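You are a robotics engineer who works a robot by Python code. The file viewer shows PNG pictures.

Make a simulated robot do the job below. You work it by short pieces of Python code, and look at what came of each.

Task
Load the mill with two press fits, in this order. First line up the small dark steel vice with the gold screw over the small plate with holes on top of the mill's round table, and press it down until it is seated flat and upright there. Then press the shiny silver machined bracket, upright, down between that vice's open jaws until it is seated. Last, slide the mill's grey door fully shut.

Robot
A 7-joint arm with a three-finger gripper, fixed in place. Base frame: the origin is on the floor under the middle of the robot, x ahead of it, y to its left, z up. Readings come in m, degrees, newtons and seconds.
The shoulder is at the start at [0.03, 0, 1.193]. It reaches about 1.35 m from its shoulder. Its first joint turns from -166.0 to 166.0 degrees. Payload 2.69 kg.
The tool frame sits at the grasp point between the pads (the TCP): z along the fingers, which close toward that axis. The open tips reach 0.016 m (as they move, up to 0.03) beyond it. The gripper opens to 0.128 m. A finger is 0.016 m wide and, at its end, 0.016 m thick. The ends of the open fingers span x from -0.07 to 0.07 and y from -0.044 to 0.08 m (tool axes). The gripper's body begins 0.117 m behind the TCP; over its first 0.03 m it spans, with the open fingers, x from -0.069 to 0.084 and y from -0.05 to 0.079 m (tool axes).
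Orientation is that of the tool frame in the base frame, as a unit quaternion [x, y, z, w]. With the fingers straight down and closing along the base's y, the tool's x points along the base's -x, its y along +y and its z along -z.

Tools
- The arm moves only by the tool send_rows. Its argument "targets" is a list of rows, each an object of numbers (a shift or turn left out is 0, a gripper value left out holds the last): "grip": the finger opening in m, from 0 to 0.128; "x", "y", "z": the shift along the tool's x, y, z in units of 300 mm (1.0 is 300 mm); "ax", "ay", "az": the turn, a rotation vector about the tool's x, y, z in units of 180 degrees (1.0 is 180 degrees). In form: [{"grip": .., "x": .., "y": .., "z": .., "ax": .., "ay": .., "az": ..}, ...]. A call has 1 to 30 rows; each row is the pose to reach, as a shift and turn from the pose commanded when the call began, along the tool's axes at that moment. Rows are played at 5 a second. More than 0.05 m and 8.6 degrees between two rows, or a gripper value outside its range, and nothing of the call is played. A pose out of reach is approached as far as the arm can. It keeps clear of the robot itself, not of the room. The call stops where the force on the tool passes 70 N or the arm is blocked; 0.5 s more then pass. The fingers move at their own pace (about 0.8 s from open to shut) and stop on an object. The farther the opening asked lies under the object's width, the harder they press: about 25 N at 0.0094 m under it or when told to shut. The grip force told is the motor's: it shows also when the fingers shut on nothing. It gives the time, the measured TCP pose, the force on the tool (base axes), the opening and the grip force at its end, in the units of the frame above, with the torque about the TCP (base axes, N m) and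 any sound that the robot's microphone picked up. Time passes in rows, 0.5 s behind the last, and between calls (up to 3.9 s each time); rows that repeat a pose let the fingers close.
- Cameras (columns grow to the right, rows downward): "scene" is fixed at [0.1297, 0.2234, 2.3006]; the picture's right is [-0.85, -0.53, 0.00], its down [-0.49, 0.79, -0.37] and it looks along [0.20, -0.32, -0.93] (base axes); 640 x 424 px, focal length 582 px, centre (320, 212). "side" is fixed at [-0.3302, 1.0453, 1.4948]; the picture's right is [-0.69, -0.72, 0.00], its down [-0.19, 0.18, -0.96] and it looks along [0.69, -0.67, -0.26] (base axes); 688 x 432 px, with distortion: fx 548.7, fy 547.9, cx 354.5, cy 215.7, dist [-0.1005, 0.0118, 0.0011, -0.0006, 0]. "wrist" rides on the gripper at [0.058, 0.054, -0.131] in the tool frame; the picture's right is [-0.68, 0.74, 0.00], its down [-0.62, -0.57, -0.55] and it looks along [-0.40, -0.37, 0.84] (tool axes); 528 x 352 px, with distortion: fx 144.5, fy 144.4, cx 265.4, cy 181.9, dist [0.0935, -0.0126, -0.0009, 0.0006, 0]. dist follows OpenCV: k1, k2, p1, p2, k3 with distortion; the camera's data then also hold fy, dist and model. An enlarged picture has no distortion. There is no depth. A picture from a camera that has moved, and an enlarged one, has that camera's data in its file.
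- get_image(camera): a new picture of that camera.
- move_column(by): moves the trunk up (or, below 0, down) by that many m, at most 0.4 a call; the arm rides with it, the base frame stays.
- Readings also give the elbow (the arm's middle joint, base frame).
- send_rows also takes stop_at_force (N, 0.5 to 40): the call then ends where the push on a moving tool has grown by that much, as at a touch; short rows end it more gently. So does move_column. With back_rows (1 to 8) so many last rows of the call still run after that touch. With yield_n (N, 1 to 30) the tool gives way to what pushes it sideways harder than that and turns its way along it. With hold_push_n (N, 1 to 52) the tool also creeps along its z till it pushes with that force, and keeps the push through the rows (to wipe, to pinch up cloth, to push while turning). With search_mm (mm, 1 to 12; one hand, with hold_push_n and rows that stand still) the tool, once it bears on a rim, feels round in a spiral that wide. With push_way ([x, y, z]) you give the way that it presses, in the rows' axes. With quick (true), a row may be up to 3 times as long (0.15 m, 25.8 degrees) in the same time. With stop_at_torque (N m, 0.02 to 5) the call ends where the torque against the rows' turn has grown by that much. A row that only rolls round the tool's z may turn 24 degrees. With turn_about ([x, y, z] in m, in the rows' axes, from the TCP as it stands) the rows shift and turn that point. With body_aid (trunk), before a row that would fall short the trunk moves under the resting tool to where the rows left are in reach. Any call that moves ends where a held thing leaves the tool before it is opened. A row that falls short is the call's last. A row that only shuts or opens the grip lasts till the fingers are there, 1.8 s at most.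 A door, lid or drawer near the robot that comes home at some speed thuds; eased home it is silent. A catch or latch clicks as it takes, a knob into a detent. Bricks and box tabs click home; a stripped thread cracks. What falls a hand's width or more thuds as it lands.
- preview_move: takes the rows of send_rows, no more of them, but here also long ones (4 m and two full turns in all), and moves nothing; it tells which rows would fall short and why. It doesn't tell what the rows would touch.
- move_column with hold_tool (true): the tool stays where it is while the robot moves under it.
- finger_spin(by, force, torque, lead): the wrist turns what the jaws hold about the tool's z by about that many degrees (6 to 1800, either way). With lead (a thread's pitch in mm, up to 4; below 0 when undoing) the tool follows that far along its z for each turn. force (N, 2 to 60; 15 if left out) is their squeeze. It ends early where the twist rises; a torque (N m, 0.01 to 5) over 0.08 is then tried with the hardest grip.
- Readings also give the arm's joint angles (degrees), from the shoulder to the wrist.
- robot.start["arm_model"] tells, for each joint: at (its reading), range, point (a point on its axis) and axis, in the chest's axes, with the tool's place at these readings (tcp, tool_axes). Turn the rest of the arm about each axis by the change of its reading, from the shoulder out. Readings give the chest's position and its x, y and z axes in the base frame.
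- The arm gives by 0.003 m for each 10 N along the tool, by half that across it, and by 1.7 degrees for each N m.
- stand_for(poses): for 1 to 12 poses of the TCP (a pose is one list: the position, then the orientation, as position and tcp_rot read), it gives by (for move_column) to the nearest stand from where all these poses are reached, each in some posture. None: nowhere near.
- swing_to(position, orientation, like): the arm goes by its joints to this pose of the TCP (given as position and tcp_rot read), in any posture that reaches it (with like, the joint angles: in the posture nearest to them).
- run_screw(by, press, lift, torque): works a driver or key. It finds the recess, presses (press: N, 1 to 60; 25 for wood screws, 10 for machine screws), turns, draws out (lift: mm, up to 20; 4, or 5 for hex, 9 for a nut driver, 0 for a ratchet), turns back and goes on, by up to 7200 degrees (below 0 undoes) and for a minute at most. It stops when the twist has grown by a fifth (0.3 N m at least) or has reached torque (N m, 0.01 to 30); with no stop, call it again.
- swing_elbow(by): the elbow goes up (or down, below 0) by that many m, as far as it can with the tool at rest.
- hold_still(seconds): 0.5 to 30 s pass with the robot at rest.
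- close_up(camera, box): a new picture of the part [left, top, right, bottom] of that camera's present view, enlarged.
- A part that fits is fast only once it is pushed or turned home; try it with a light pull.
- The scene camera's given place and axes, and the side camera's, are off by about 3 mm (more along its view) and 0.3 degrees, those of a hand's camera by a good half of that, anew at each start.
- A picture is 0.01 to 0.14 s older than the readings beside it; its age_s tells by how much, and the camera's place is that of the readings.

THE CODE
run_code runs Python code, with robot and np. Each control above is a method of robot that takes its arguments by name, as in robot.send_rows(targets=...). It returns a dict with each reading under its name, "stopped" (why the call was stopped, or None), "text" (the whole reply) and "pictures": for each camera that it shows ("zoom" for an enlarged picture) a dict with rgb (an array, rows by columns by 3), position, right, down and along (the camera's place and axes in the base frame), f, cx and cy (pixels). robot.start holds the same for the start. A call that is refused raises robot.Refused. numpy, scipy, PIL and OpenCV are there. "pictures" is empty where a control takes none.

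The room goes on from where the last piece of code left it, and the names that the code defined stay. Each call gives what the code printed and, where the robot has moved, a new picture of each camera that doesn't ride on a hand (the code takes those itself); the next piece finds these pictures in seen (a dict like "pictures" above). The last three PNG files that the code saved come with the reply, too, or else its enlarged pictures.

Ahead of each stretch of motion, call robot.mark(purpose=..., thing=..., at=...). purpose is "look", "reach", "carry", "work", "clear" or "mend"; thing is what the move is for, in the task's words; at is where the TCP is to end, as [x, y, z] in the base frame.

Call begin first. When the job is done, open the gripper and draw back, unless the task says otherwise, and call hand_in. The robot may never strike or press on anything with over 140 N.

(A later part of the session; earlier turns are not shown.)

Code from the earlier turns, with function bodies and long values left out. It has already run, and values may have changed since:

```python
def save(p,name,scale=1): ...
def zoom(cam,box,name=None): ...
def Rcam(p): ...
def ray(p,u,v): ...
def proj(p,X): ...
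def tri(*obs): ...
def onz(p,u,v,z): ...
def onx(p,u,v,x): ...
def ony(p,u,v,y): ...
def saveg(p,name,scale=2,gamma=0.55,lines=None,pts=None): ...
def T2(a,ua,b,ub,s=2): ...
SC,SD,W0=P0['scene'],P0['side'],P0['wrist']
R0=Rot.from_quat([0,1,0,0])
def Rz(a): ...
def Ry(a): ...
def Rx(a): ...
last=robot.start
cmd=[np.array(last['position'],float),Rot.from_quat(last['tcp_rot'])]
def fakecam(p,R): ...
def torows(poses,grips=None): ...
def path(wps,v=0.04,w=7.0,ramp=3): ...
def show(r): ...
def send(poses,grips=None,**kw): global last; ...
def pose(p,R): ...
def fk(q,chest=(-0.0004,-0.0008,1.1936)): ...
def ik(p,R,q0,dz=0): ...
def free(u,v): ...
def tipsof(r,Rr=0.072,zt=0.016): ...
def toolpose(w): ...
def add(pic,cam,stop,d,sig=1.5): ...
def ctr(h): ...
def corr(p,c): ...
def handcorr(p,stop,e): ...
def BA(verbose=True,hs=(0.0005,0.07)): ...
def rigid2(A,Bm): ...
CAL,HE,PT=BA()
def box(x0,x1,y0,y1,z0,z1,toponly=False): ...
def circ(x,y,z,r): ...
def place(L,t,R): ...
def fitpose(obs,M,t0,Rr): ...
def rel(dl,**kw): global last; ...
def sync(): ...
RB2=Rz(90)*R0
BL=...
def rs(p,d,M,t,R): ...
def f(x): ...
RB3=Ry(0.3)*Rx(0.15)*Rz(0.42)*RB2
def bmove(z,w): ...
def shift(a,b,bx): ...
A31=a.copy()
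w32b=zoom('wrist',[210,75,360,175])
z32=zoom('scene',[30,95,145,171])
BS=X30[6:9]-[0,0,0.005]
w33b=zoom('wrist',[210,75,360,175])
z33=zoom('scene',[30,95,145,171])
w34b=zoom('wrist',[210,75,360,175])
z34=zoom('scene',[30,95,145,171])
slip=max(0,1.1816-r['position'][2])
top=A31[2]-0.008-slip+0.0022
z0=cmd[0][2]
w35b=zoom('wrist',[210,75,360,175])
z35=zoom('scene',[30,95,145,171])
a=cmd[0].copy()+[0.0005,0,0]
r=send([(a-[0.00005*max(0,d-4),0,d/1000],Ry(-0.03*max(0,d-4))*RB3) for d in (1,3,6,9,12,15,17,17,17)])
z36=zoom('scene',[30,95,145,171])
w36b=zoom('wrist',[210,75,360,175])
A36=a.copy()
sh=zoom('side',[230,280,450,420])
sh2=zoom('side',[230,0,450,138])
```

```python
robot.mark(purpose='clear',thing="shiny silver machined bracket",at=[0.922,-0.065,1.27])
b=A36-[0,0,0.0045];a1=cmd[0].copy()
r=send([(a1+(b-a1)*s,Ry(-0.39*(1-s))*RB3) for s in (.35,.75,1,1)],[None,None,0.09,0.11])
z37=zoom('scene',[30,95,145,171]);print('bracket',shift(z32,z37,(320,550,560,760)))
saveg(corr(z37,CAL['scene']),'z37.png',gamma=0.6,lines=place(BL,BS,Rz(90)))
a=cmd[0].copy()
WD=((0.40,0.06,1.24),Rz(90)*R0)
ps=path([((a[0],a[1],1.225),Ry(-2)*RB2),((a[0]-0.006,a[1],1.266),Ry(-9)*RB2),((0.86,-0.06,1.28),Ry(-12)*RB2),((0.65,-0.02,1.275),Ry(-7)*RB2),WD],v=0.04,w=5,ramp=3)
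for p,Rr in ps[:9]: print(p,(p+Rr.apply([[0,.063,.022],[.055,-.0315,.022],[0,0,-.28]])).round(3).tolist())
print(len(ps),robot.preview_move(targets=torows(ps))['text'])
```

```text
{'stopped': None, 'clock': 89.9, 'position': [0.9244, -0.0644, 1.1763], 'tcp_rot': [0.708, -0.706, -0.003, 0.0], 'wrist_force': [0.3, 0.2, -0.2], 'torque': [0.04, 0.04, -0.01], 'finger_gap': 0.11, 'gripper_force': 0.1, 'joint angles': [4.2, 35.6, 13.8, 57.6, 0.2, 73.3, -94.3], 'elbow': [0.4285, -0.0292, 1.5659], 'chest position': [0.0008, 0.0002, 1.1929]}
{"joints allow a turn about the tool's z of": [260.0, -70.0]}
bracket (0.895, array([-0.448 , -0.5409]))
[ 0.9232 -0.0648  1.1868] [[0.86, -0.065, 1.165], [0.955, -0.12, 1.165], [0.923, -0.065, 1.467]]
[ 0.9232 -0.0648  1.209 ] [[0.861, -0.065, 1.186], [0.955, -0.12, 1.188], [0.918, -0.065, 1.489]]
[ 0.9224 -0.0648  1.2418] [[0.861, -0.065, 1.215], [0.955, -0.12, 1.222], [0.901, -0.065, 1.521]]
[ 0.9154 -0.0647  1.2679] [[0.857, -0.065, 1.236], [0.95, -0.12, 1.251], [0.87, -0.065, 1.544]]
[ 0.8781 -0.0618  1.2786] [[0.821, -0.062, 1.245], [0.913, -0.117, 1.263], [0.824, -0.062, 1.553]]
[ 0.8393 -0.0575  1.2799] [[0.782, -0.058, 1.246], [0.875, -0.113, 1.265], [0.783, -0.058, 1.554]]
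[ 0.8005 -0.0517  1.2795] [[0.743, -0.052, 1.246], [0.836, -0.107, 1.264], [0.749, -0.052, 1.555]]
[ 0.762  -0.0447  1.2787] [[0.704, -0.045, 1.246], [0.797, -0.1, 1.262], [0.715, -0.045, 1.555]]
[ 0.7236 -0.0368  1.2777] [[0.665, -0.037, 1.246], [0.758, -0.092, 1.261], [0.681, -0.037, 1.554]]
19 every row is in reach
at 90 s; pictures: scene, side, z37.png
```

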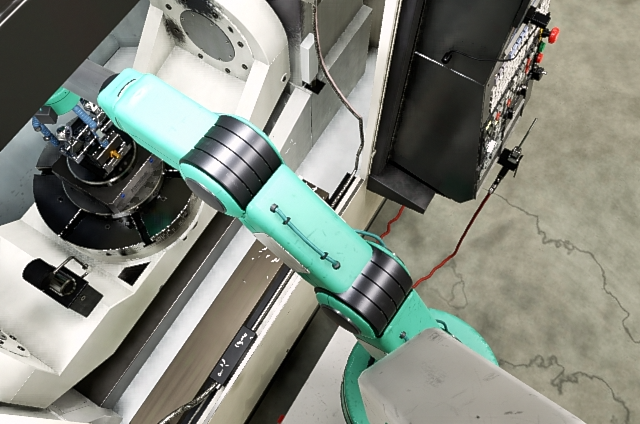

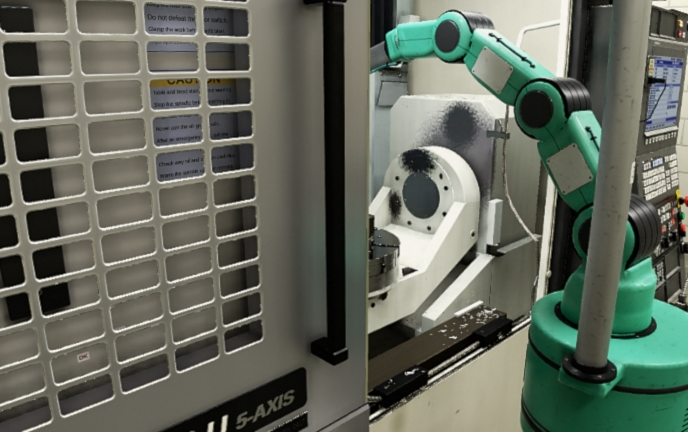

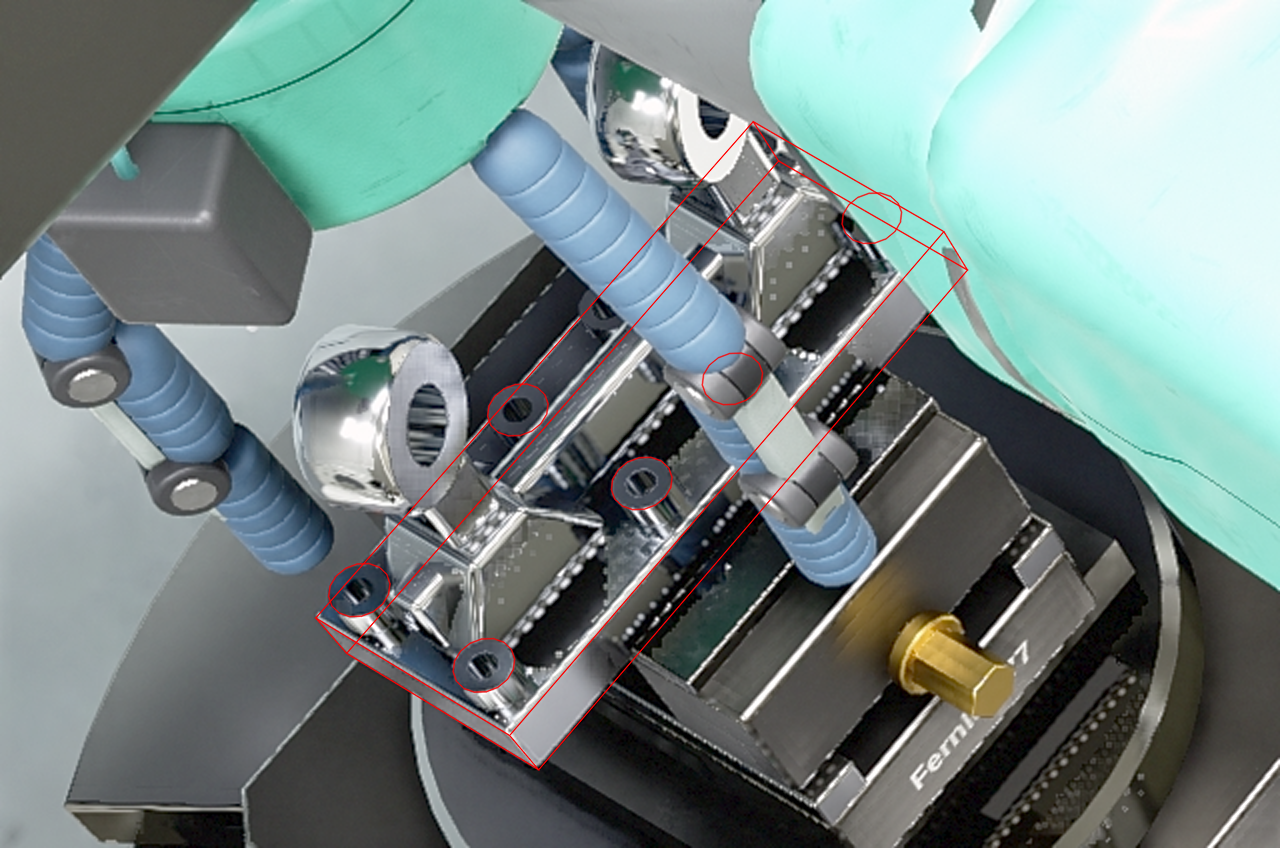

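```python
robot.mark(purpose='clear',thing="shiny silver machined bracket",at=list(WD[0]))
r=send(ps,[0.004 if p[0]<0.70 else None for p,_ in ps])
z38=zoom('scene',[30,95,145,171]);print('bracket',shift(z32,z38,(320,550,560,760)),'vice',shift(z32,z38,(880,600,1040,790)))
saveg(corr(z38,CAL['scene']),'z38.png',gamma=0.6)
w38=robot.get_image(camera='wrist')['pictures']['wrist'];saveg(w38,'w38.png',gamma=0.7,pts=[[0.305,0.47,1.02]])
```

```text
{'stopped': None, 'clock': 94.1, 'position': [0.4022, 0.0614, 1.2367], 'tcp_rot': [-0.705, 0.709, -0.002, 0.0], 'wrist_force': [-0.7, 0.3, -0.6], 'torque': [0.01, 0.04, 0.05], 'finger_gap': 0.0035, 'gripper_force': 0.1, 'joint angles': [-9.6, -27.1, 24.5, 120.6, -0.2, 62.0, -80.0], 'elbow': [-0.0623, -0.017, 1.7176], 'chest position': [0.001, 0.0003, 1.1929]}
{"joints allow a turn about the tool's z of": [250.0, -90.0]}
bracket (0.905, array([-0.4439, -0.6257])) vice (0.995, array([-0.0121, -0.0182]))
at 94 s; pictures: scene, side, z38.png, w38.png
```

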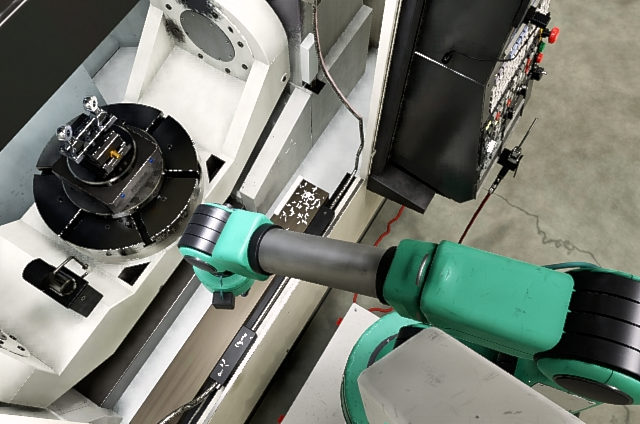

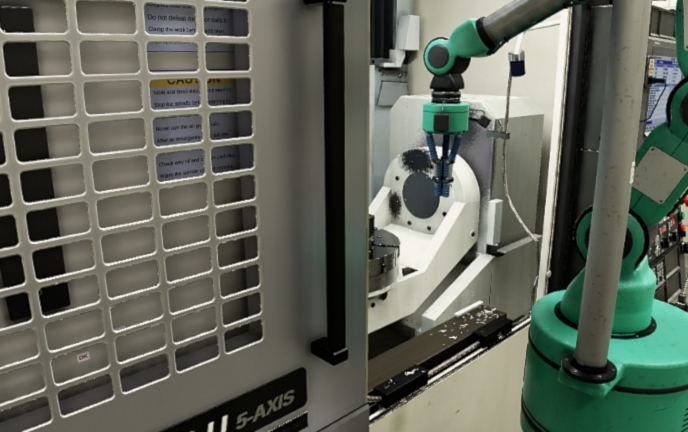

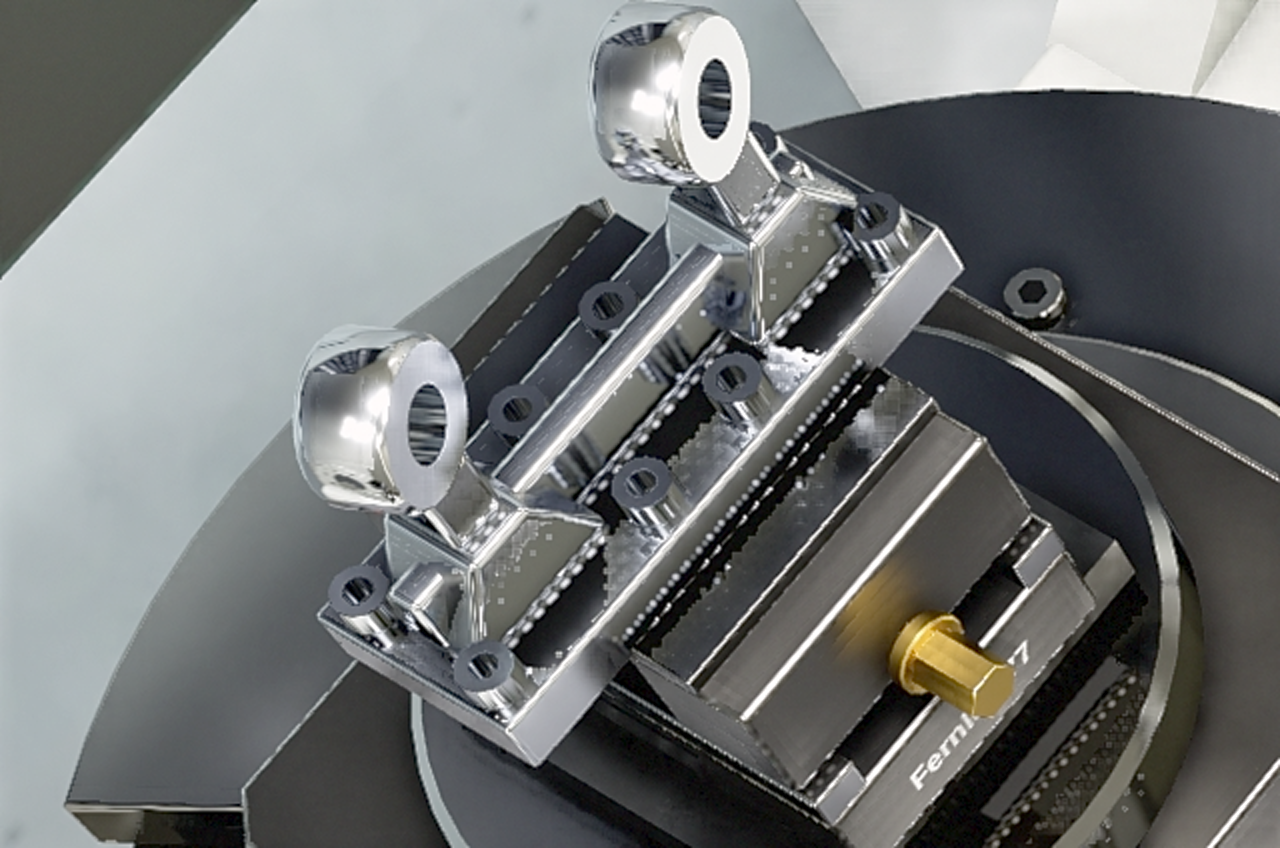

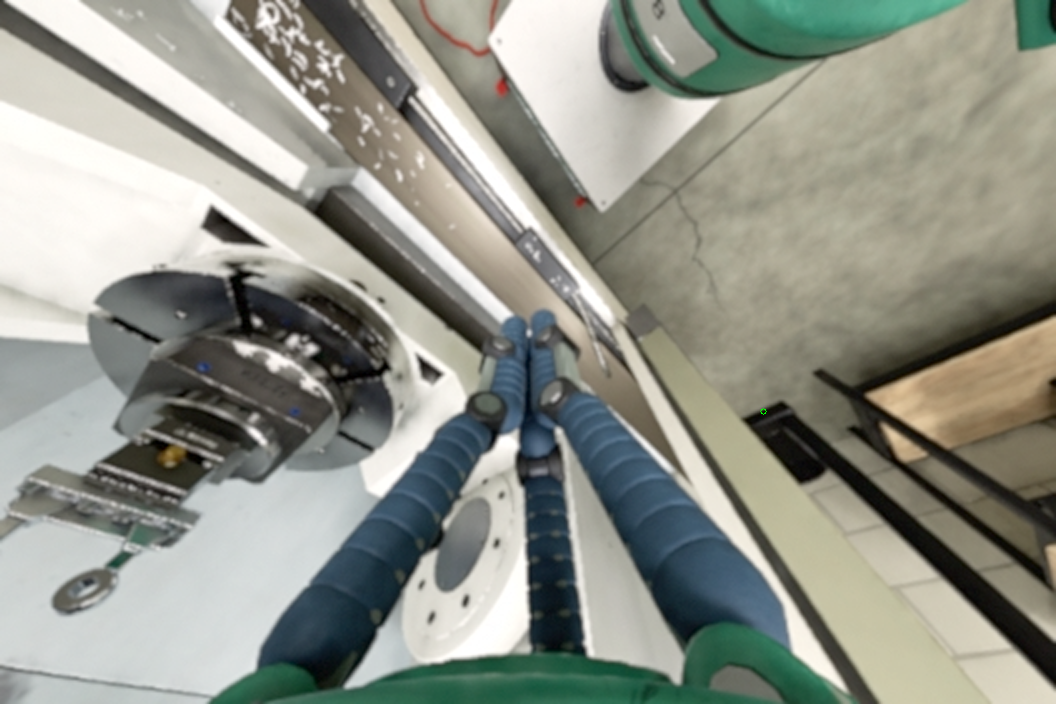

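```python
w38h=zoom('wrist',[300,140,470,255]);saveg(w38h,'w38h.png',gamma=0.45)
w38s=zoom('wrist',[0,185,170,315]);saveg(corr(w38s,CAL['wrist']),'w38s.png',gamma=0.55)
sp=zoom('side',[480,200,688,432]);saveg(sp,'sp.png',gamma=0.7)
```

```text
at 94 s; pictures: w38h.png, w38s.png, sp.png
```

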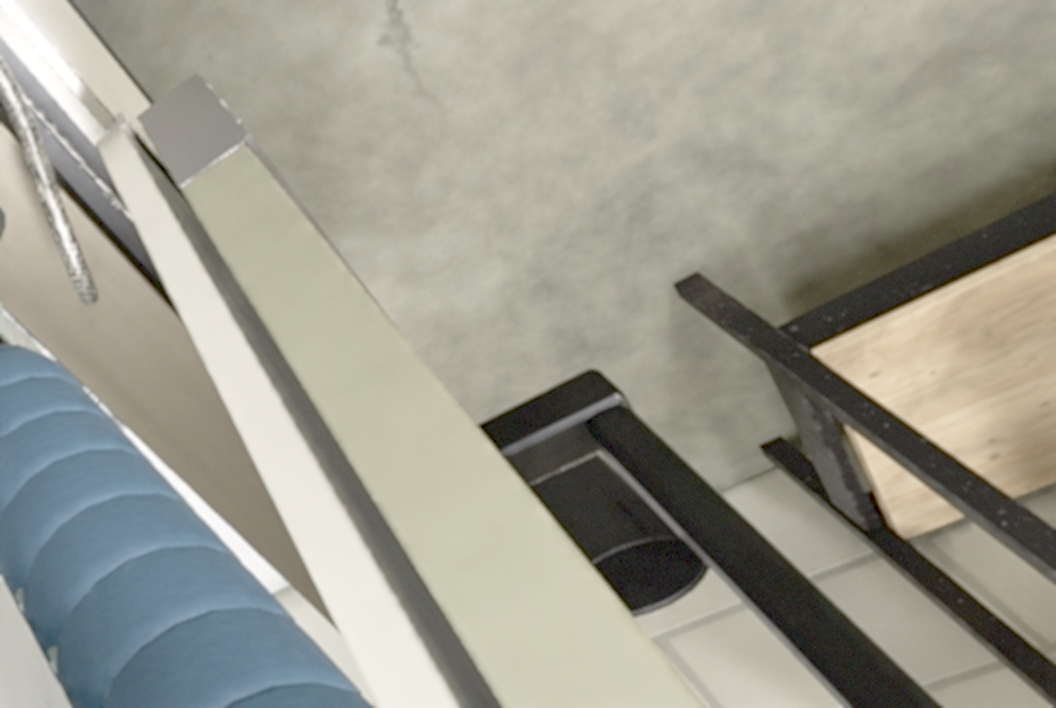

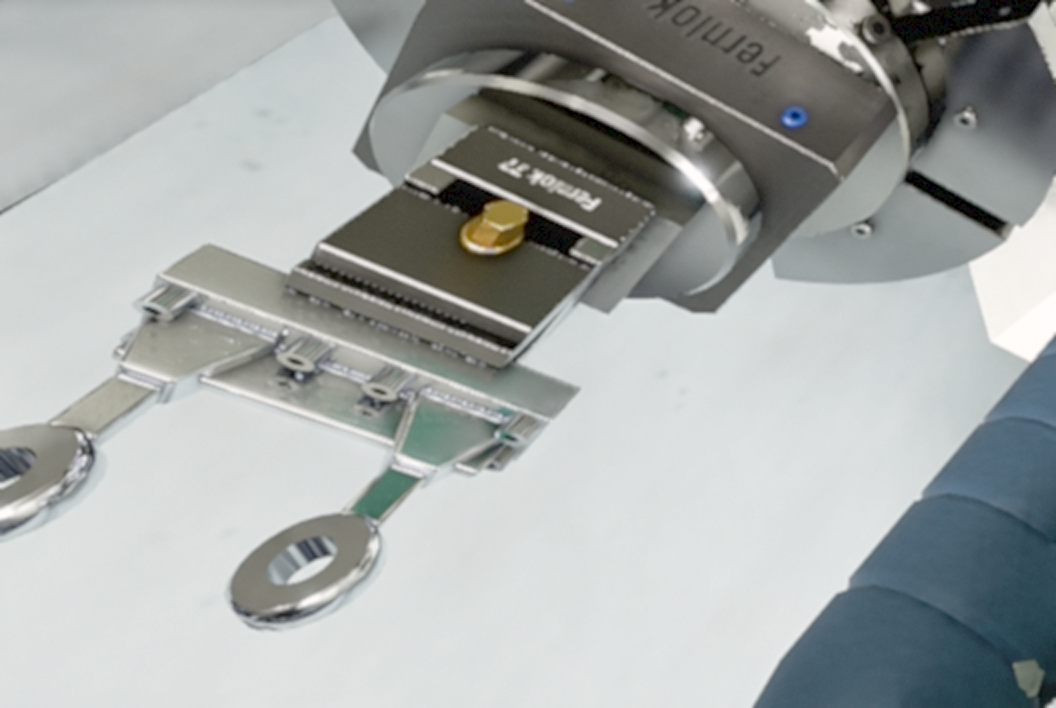

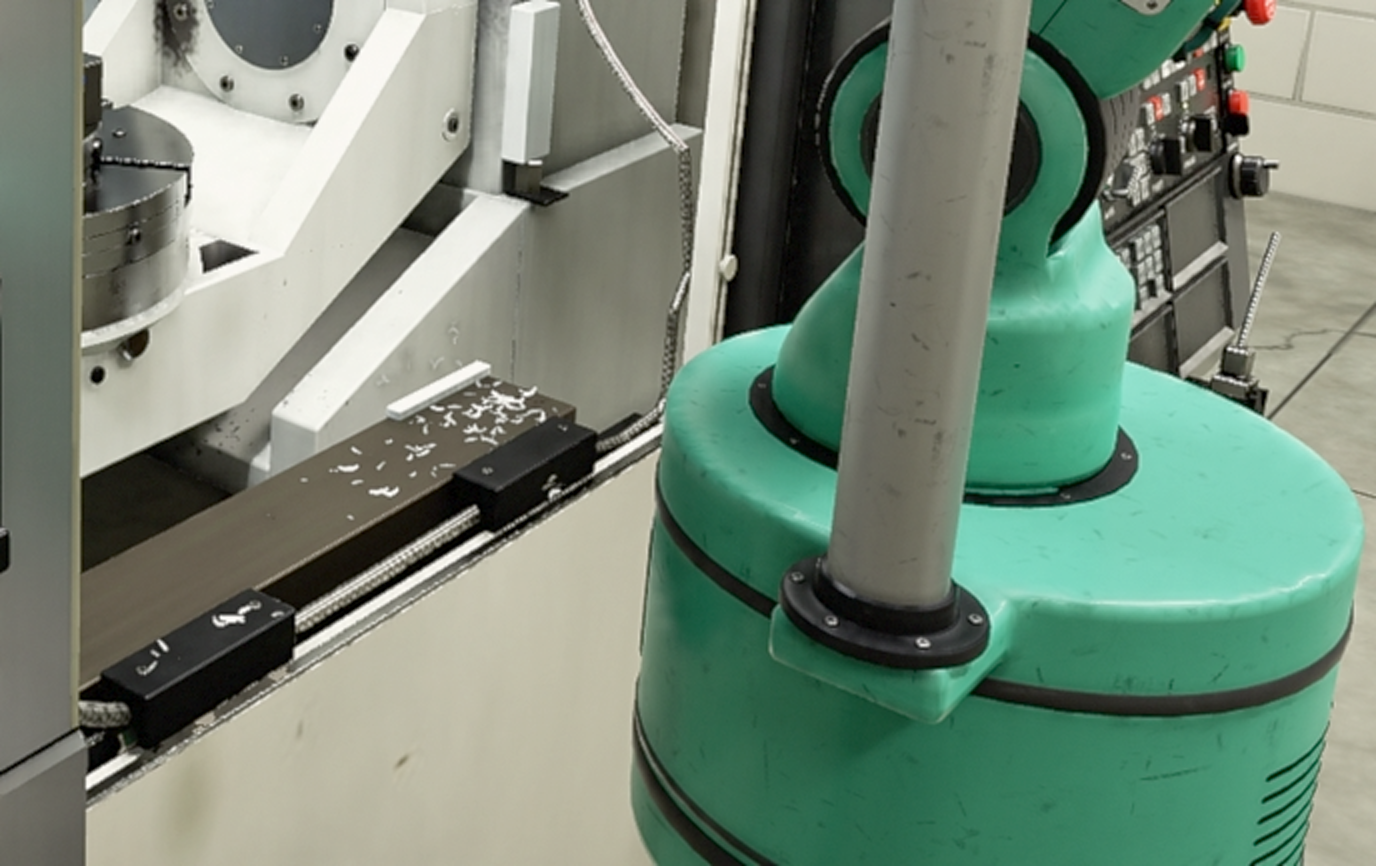

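```python
cS=lambda p:corr(p,CAL['side']);cW=lambda p:corr(p,CAL['wrist']);cC=lambda p:corr(p,CAL['scene'])
h1=T2(cS(sh),(735,412),cW(w38h),(623,396));print(h1,T2(cS(sh),(738,480),cW(w38h),(594,368)))
de=T2(cS(sh),(857,752),cW(w38h),(244,141));print('door edge',de)
zt=h1[0][2]
print('standoff',[onz(cS(sh),u/2,v/2,zt) for u,v in((735,412),(650,452),(511,378),(600,341))])
print('bar',[onz(cS(sh),u/2,v/2,zt) for u,v in((722,412),(652,445),(613,425))],[onz(cW(w38h),u/2,v/2,zt) for u,v in((623,403),(586,423))])
print('door back',ony(cW(w38h),183/2,188/2,de[0][1]))
print('pole bracket',tri((cS(sp),772/2,650/2),(cW(w38),1018/2,51/2)))
print('jamb knob',tri((cS(sp),728/2,267/2),(cW(W0),513/2,283/2)))
print('jamb',[onx(cS(sp),u/2,v/2,x) for (u,v) in((722,330),(752,10)) for x in(0.35,0.39)])
zj=zoom('scene',[330,0,600,240]);saveg(zj,'zj.png',gamma=0.6)
print('pendant',tri((cC(SC),423,213),(cW(W0),466/2,213/2)),tri((cC(SC),367,188),(cW(W0),516/2,268/2)))
```

```text
(array([0.2793, 0.4745, 1.0332]), array([0.0007, 0.0007])) (array([0.2788, 0.4744, 1.0123]), array([0.0011, 0.0011]))
door edge (array([0.3411, 0.3614, 0.8397]), array([0.0002, 0.0002]))
standoff [array([0.2782, 0.4746, 1.0332]), array([0.2784, 0.5064, 1.0332]), array([0.3369, 0.5073, 1.0332]), array([0.336 , 0.4745, 1.0332])]
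bar [array([0.2808, 0.4772, 1.0332]), array([0.2808, 0.5035, 1.0332]), array([0.2965, 0.504 , 1.0332])] [array([0.2813, 0.4801, 1.0332]), array([0.299 , 0.4815, 1.0332])]
door back [0.3874 0.3614 0.8446]
pole bracket (array([0.0099, 0.2353, 0.9838]), array([0.0015, 0.0015]))
jamb knob (array([ 0.3744, -0.4818,  0.8759]), array([0.009, 0.009]))
jamb [array([ 0.35  , -0.4092,  0.8485]), array([ 0.39  , -0.4946,  0.8105]), array([ 0.35  , -0.4053,  1.124 ]), array([ 0.39  , -0.4905,  1.1023])]
pendant (array([ 0.2045, -0.5049,  0.6675]), array([0.001, 0.001])) (array([ 0.3986, -0.5223,  0.5897]), array([0.0032, 0.0032]))
at 94 s; pictures: zj.png
```

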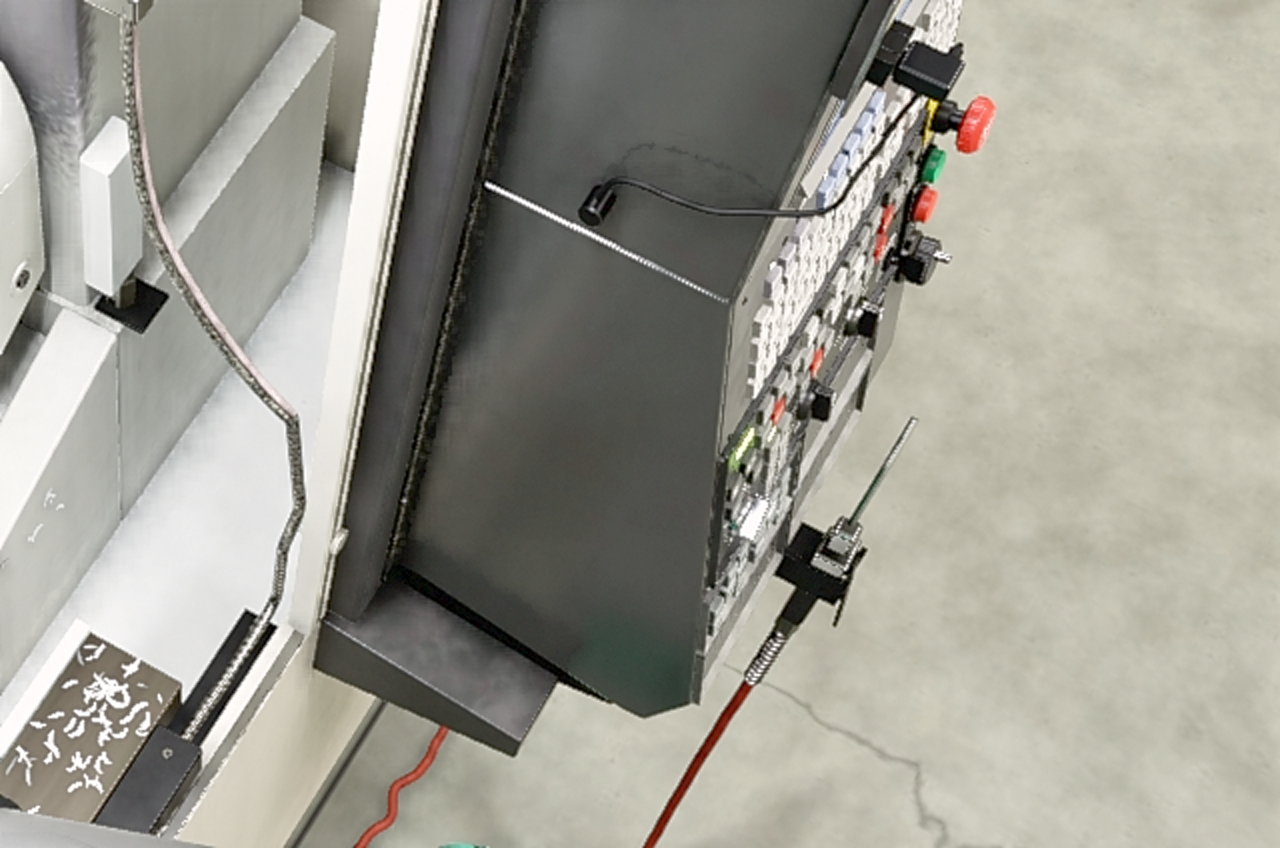

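```python
def RD(al,be): return Ry(-be)*Rx(-al)*Rz(90)*R0
RDp=RD(22,11);print(RDp.apply([0,0,1]))
tipB=np.array([0.866*0.00975,-0.5*0.00975,0.024])
offB=RDp.apply(tipB);print(offB)
XD=0.2905-offB[0];YC=0.504+0.0075-offB[1];print('TCP x',XD,'contact y',YC)
def handpts(p,R):
    t=np.linspace(0,2*np.pi,24,endpoint=False);P=[]
    for z,r in((-0.117,0.053),(-0.15,0.053),(-0.18,0.053),(-0.24,0.05),(-0.28,0.065),(-0.32,0.055),(-0.014,0.027),(-0.06,0.027),(0.024,0.018)): P.append(np.c_[r*np.cos(t),r*np.sin(t),z+0*t])
    for z in(-0.115,-0.15): P.append(np.c_[0.062+0.02*np.cos(t),0.058+0.02*np.sin(t),z+0*t])
    for z in(-0.125,-0.175): P.append(np.c_[-0.054+0.02*np.cos(t),0.031+0.02*np.sin(t),z+0*t])
    return R.apply(np.concatenate(P))+p
def dbox(P,lo_,hi_): return np.linalg.norm(np.maximum(0,np.maximum(np.array(lo_)-P,P-np.array(hi_))),axis=1).min()
def armcheck(ps,q,ys=None):
    for i,(p,R) in enumerate(ps):
        q,e,pts=ik(p,R,q);dy=0 if ys is None else ys[i]
        L=np.concatenate([np.linspace(pts[j],pts[j+1],12) for j in(1,2,3)]+[np.linspace(pts[4],pts[4]+(pts[5]-pts[4])*0.2,3)]);H_=handpts(p,R)
        print(p.round(3),q.round(0),round(e,1),'pole',np.linalg.norm(L[:,:2]-[-0.028,0.197],axis=1).min().round(3),'armx',L[:,0].max().round(3),'bar',dbox(H_,(.281,.477+dy,1.01),(.298,.504+dy,1.62)).round(3),'door',dbox(H_,(.337,.361+dy,.6),(.39,1.4,2)).round(3))
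    return q
for zz in (1.10,1.15,1.2):
    app=path([((0.255,0.30,zz+0.05),RD(0,6)),((0.215,0.46,zz+0.015),RD(3,6)),((0.235,0.55,zz),RD(13,9)),((XD,YC+0.018,zz),RDp)],v=0.04,w=6,ramp=3)
    pu=[(np.array([XD,y,zz]),RDp) for y in np.linspace(YC,YC-0.88,11)[1:]]
    print(zz,len(app),robot.preview_move(targets=torows(app+pu))['text'])
    if zz==1.10:
        q=armcheck(app,np.array(last['joint angles']));armcheck(pu,q,[p[1]-YC for p,_ in pu])
```

```text
[ 0.1769 -0.3746 -0.9101]
[ 0.0084 -0.0168 -0.0178]
TCP x 0.2820721340965274 contact y 0.5283192351180165
1.1 19 every row is in reach
[0.394 0.066 1.237] [-10. -28.  24. 121.  -0.  62. -80.] 0.0 pole 0.205 armx 0.153 bar 0.343 door 0.221
[0.381 0.082 1.229] [-13. -29.  25. 123.  -0.  61. -77.] 0.0 pole 0.206 armx 0.142 bar 0.325 door 0.205
[0.361 0.107 1.218] [-18. -31.  25. 125.  -0.  59. -71.] 0.0 pole 0.206 armx 0.126 bar 0.297 door 0.18
[0.34  0.136 1.205] [-25. -32.  26. 127.  -1.  57. -65.] 0.0 pole 0.204 armx 0.113 bar 0.267 door 0.154
[0.32  0.167 1.193] [-31. -33.  27. 128.  -2.  56. -58.] 0.0 pole 0.199 armx 0.105 bar 0.236 door 0.131
[0.301 0.198 1.182] [-38. -32.  28. 128.  -3.  54. -50.] 0.0 pole 0.192 armx 0.102 bar 0.206 door 0.107
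[0.284 0.23  1.171] [-45. -32.  29. 128.  -4.  52. -43.] 0.0 pole 0.181 armx 0.102 bar 0.176 door 0.085
[0.269 0.264 1.16 ] [-51. -30.  30. 127.  -5.  50. -36.] 0.0 pole 0.169 armx 0.104 bar 0.148 door 0.07
[0.256 0.298 1.15 ] [-57. -28.  31. 125.  -7.  48. -29.] 0.0 pole 0.157 armx 0.107 bar 0.122 door 0.06
[0.243 0.333 1.141] [-61. -25.  32. 123.  -8.  48. -24.] 0.0 pole 0.145 armx 0.112 bar 0.091 door 0.057
[0.231 0.369 1.133] [-65. -21.  33. 120.  -8.  48. -19.] 0.0 pole 0.135 armx 0.115 bar 0.065 door 0.065
[0.222 0.405 1.126] [-69. -17.  33. 116.  -8.  48. -16.] 0.0 pole 0.126 armx 0.117 bar 0.044 door 0.075
[0.216 0.442 1.118] [-71. -13.  33. 112.  -9.  49. -13.] 0.0 pole 0.119 armx 0.12 bar 0.031 door 0.081
[0.216 0.48  1.111] [-73.  -8.  33. 107. -10.  51. -10.] 0.0 pole 0.113 armx 0.124 bar 0.026 door 0.082
[0.221 0.517 1.105] [-74.  -2.  32. 102. -11.  55.  -8.] 0.0 pole 0.109 armx 0.129 bar 0.029 door 0.078
[0.233 0.55  1.1  ] [-75.   4.  31.  96. -13.  60.  -6.] 0.0 pole 0.106 armx 0.138 bar 0.042 door 0.069
[0.254 0.55  1.1  ] [-74.   8.  30.  93. -15.  65.  -6.] 0.0 pole 0.109 armx 0.15 bar 0.028 door 0.05
[0.273 0.548 1.1  ] [-73.  10.  29.  91. -17.  68.  -6.] 0.0 pole 0.113 armx 0.164 bar 0.019 door 0.032
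[0.282 0.546 1.1  ] [-73.  11.  29.  90. -17.  69.  -6.] 0.0 pole 0.114 armx 0.169 bar 0.017 door 0.024
[0.282 0.44  1.1  ] [-70.   1.  32. 102. -19.  65.  -7.] 0.0 pole 0.123 armx 0.164 bar 0.0 door 0.024
[0.282 0.352 1.1  ] [-66.  -8.  33. 112. -21.  61.  -9.] 0.0 pole 0.133 armx 0.156 bar 0.0 door 0.024
[0.282 0.264 1.1  ] [-61. -16.  34. 121. -23.  58. -11.] 0.0 pole 0.146 armx 0.145 bar 0.0 door 0.024
[0.282 0.176 1.1  ] [-54. -24.  33. 129. -26.  56. -16.] 0.0 pole 0.162 armx 0.127 bar 0.0 door 0.024
[0.282 0.088 1.1  ] [-44. -31.  32. 137. -29.  54. -24.] 0.0 pole 0.183 armx 0.1 bar 0.0 door 0.024
[0.282 0.    1.1  ] [-28. -36.  29. 144. -33.  49. -37.] 0.0 pole 0.202 armx 0.064 bar 0.0 door 0.024
[ 0.282 -0.088  1.1  ] [ -5. -39.  28. 147. -36.  41. -56.] 0.0 pole 0.202 armx 0.039 bar 0.0 door 0.024
[ 0.282 -0.176  1.1  ] [ 19. -36.  26. 147. -36.  30. -78.] 0.0 pole 0.168 armx 0.054 bar 0.0 door 0.024
[ 0.282 -0.264  1.1  ] [ 38. -28.  23. 145. -32.  21. -98.] 0.0 pole 0.127 armx 0.093 bar 0.0 door 0.024
[ 0.282 -0.352  1.1  ] [  50.  -17.   20.  140.  -23.   15. -117.] 0.0 pole 0.134 armx 0.125 bar 0.0 door 0.024
1.15 18 would fall short: row 28 (row 28: the arm would meet the robot's body; short by 0.01 m and 0.0 degrees; another posture of the arm reaches the last pose; with body_aid the robot looks for a place from which the rows are in reach)
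1.2 18 would fall short: row 28 (row 28: the arm would meet the robot's body; short by 0.01 m and 0.0 degrees; the last pose is in reach with the trunk moved by 0.05 m; with body_aid the robot looks for a place from which the rows are in reach)
at 94 s; pictures: scene, side
```

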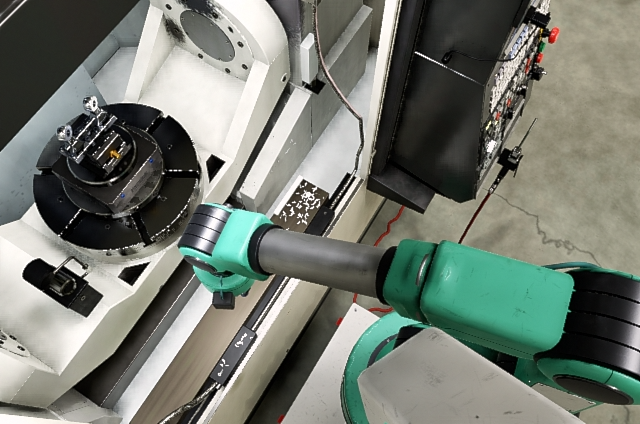

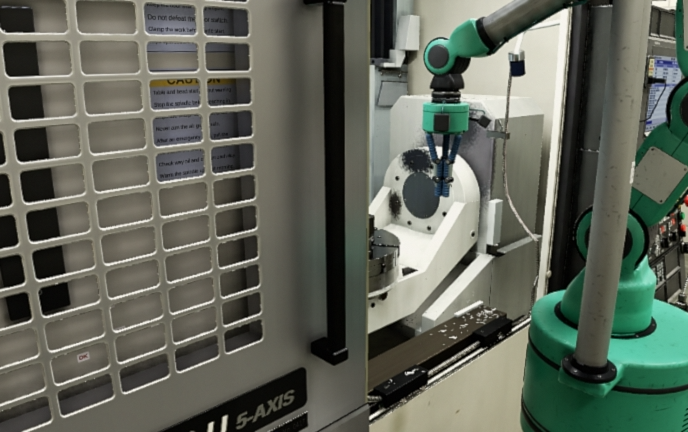

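```python
ZD=1.085;RDp=RD(22,10);offB=RDp.apply(tipB);XD=0.2905-offB[0]-0.001;YC=0.504+0.0075-offB[1]
app=path([((0.25,0.30,ZD+0.05),RD(0,6)),((0.21,0.46,ZD+0.015),RD(3,6)),((0.232,0.552,ZD),RD(13,8)),((XD,YC+0.018,ZD),RDp)],v=0.038,w=6,ramp=3)
pu=[(np.array([XD,y,ZD]),RDp) for y in np.linspace(YC,YC-0.89,10)[1:]]
pv=robot.preview_move(targets=torows(app+pu))['text'];print(len(app),pv)
if 'every row' in pv:
    robot.mark(purpose='reach',thing="handle of the mill's grey door",at=[XD,YC,ZD])
    r=send(app)
    w39=zoom('wrist',[150,70,380,225]);saveg(cW(w39),'w39.png',gamma=0.45,lines=box(281,298,477,504,1033,1200)+box(278.5,337,474.5,506.5,1012,1033))
    s39=zoom('side',[190,200,450,390]);saveg(s39,'s39.png',gamma=0.55)
    t,R=toolpose(w39);print(t,t+R.apply(tipB))
```

```text
20 every row is in reach
{'stopped': "stopped in row 16: the arm was blocked (arm near the robot's body); the commanded pose is now the measured one", 'clock': 97.5, 'position': [0.215, 0.4487, 1.1021], 'tcp_rot': [-0.702, 0.709, -0.06, 0.017], 'wrist_force': [0.6, 2.8, -1.7], 'torque': [-0.3, 0.0, -0.03], 'finger_gap': 0.0035, 'gripper_force': 0.0, 'joint angles': [-71.6, -11.5, 33.5, 111.9, -9.5, 47.9, -11.5], 'elbow': [0.0591, 0.0846, 1.7004], 'chest position': [0.0008, 0.0026, 1.1934]}
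{"joints allow a turn about the tool's z of": [180.0, -150.0], 'stops so far': 1, 'stopped in row 16': "the arm was blocked (arm near the robot's body); the commanded pose is now the measured one"}
[0.2159 0.449  1.1015] [0.2232 0.4391 1.0788]
at 98 s; pictures: scene, side, w39.png, s39.png
```

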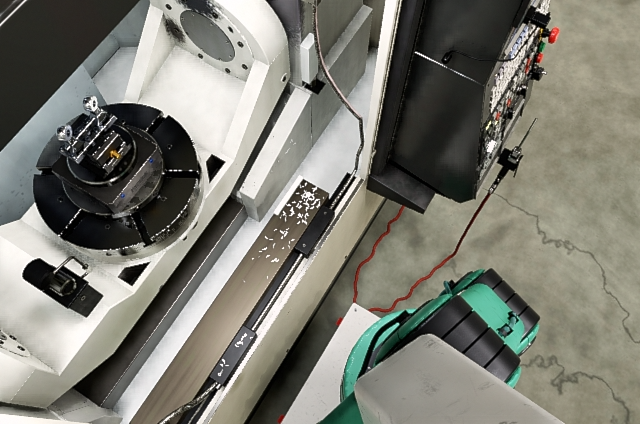

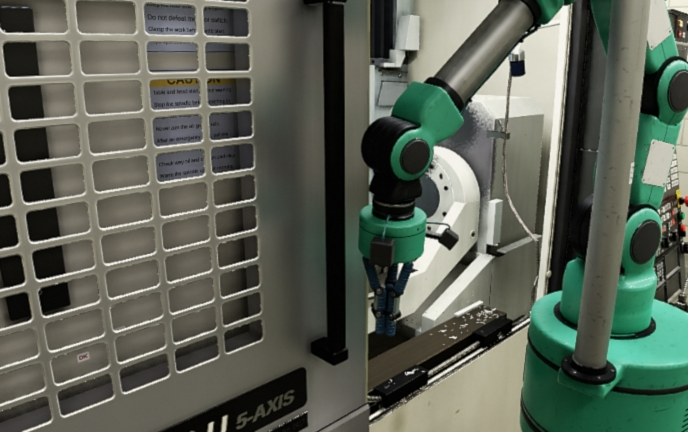

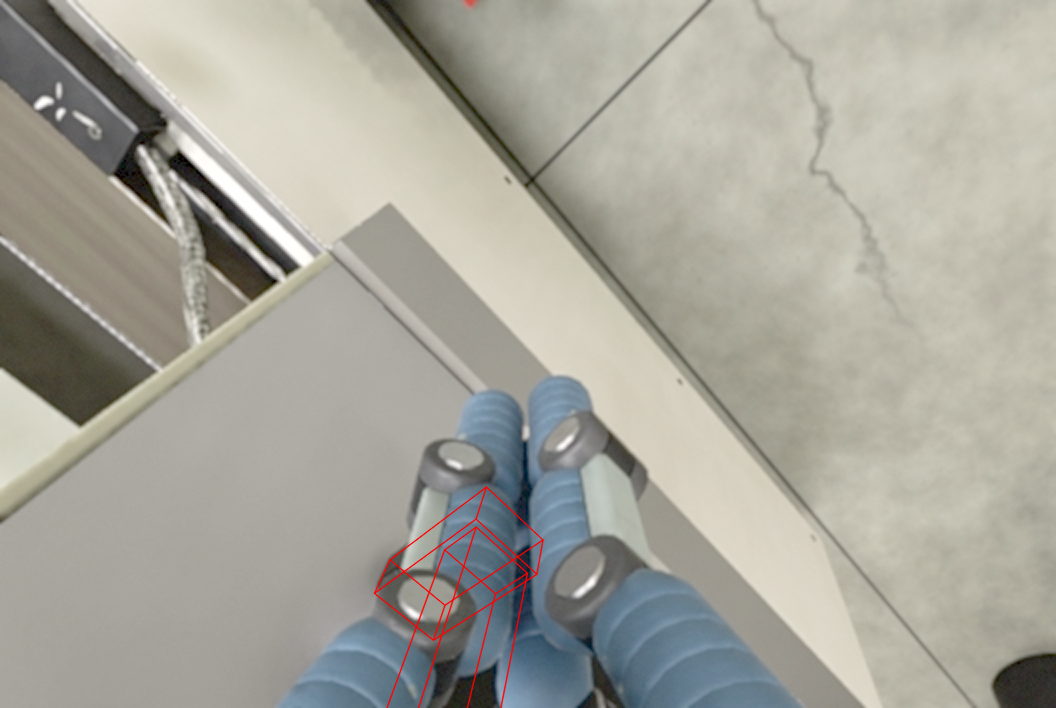

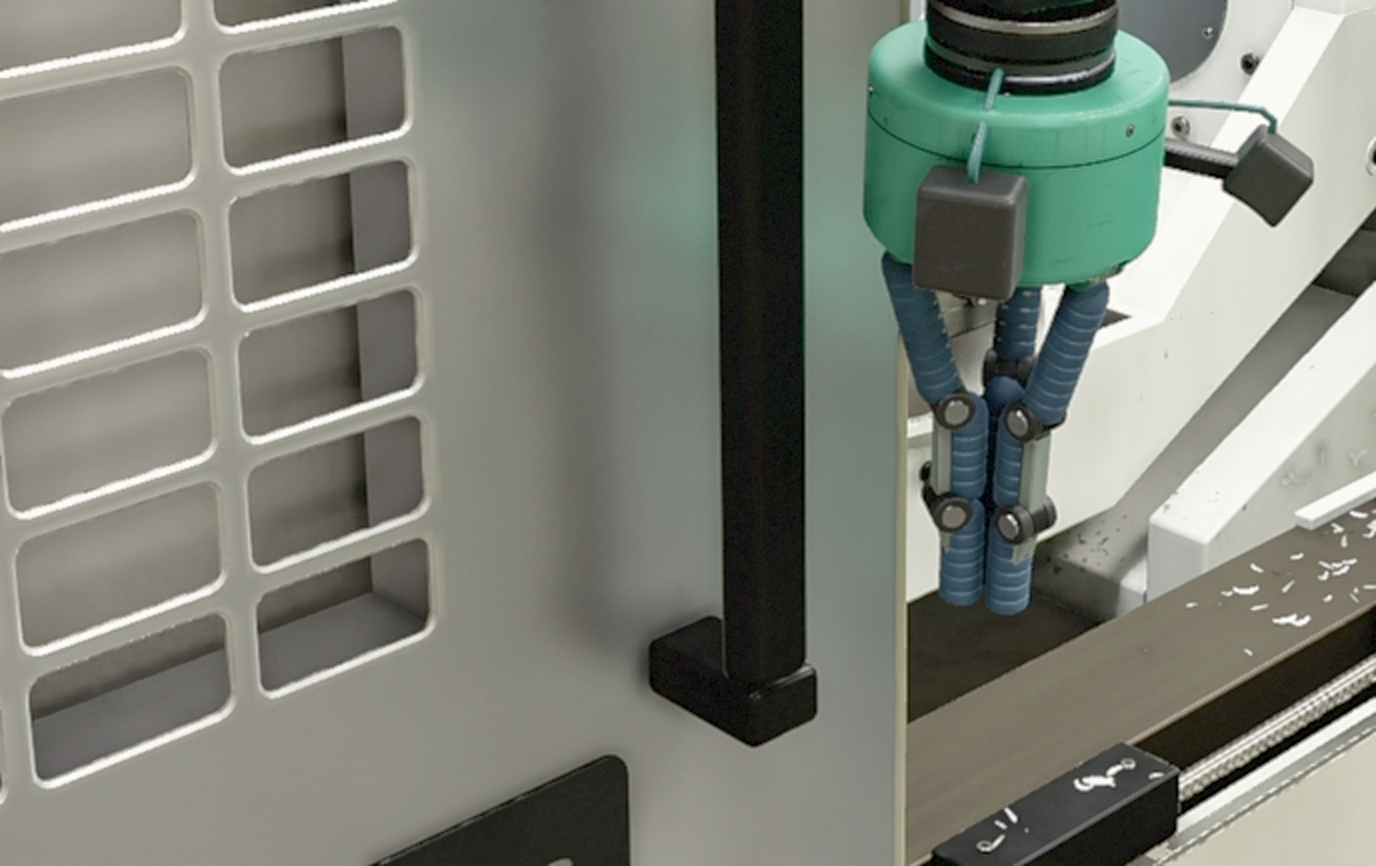

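```python
print(r['text'])
sa=zoom('side',[460,0,688,170]);saveg(sa,'sa.png',gamma=0.7)
za=zoom('scene',[300,230,600,424]);saveg(za,'za.png',gamma=0.7)
wa=robot.get_image(camera='wrist')['pictures']['wrist'];saveg(wa,'wa.png',gamma=0.7)
q=np.array(r['joint angles']);print(fk(q)[2])
armcheck([(cmd[0],cmd[1])],q)
```

```text
clock: 97.5
position: [0.215, 0.4487, 1.1021]
tcp_rot: [-0.702, 0.709, -0.06, 0.017]
wrist_force: [0.6, 2.8, -1.7]
torque: [-0.3, 0.0, -0.03]
finger_gap: 0.0035
gripper_force: 0.0
joint angles: [-71.6, -11.5, 33.5, 111.9, -9.5, 47.9, -11.5]
elbow: [0.0591, 0.0846, 1.7004]
joints allow a turn about the tool's z of: [180.0, -150.0]
trunk travel left (down, up): [-0.14, 0.21]
chest position: [0.0008, 0.0026, 1.1934]
chest axes: [[1.0, -0.0001, -0.0004], [0.0001, 1.0, -0.0028], [0.0004, 0.0028, 1.0]]
stops so far: 1
stopped in row 16: the arm was blocked (arm near the robot's body); the commanded pose is now the measured one
[[ 0.0296 -0.0008  1.0159]
 [ 0.0296 -0.0008  1.1939]
 [ 0.0122 -0.0531  1.4639]
 [ 0.058   0.0845  1.7026]
 [ 0.1049  0.2255  1.6221]
 [ 0.1837  0.462   1.3823]
 [ 0.1913  0.4577  1.3128]]
[0.215 0.449 1.102] [-72. -11.  34. 111. -10.  48. -11.] 0.0 pole 0.117 armx 0.122 bar 0.029 door 0.082
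at 98 s; pictures: sa.png, za.png, wa.png
```

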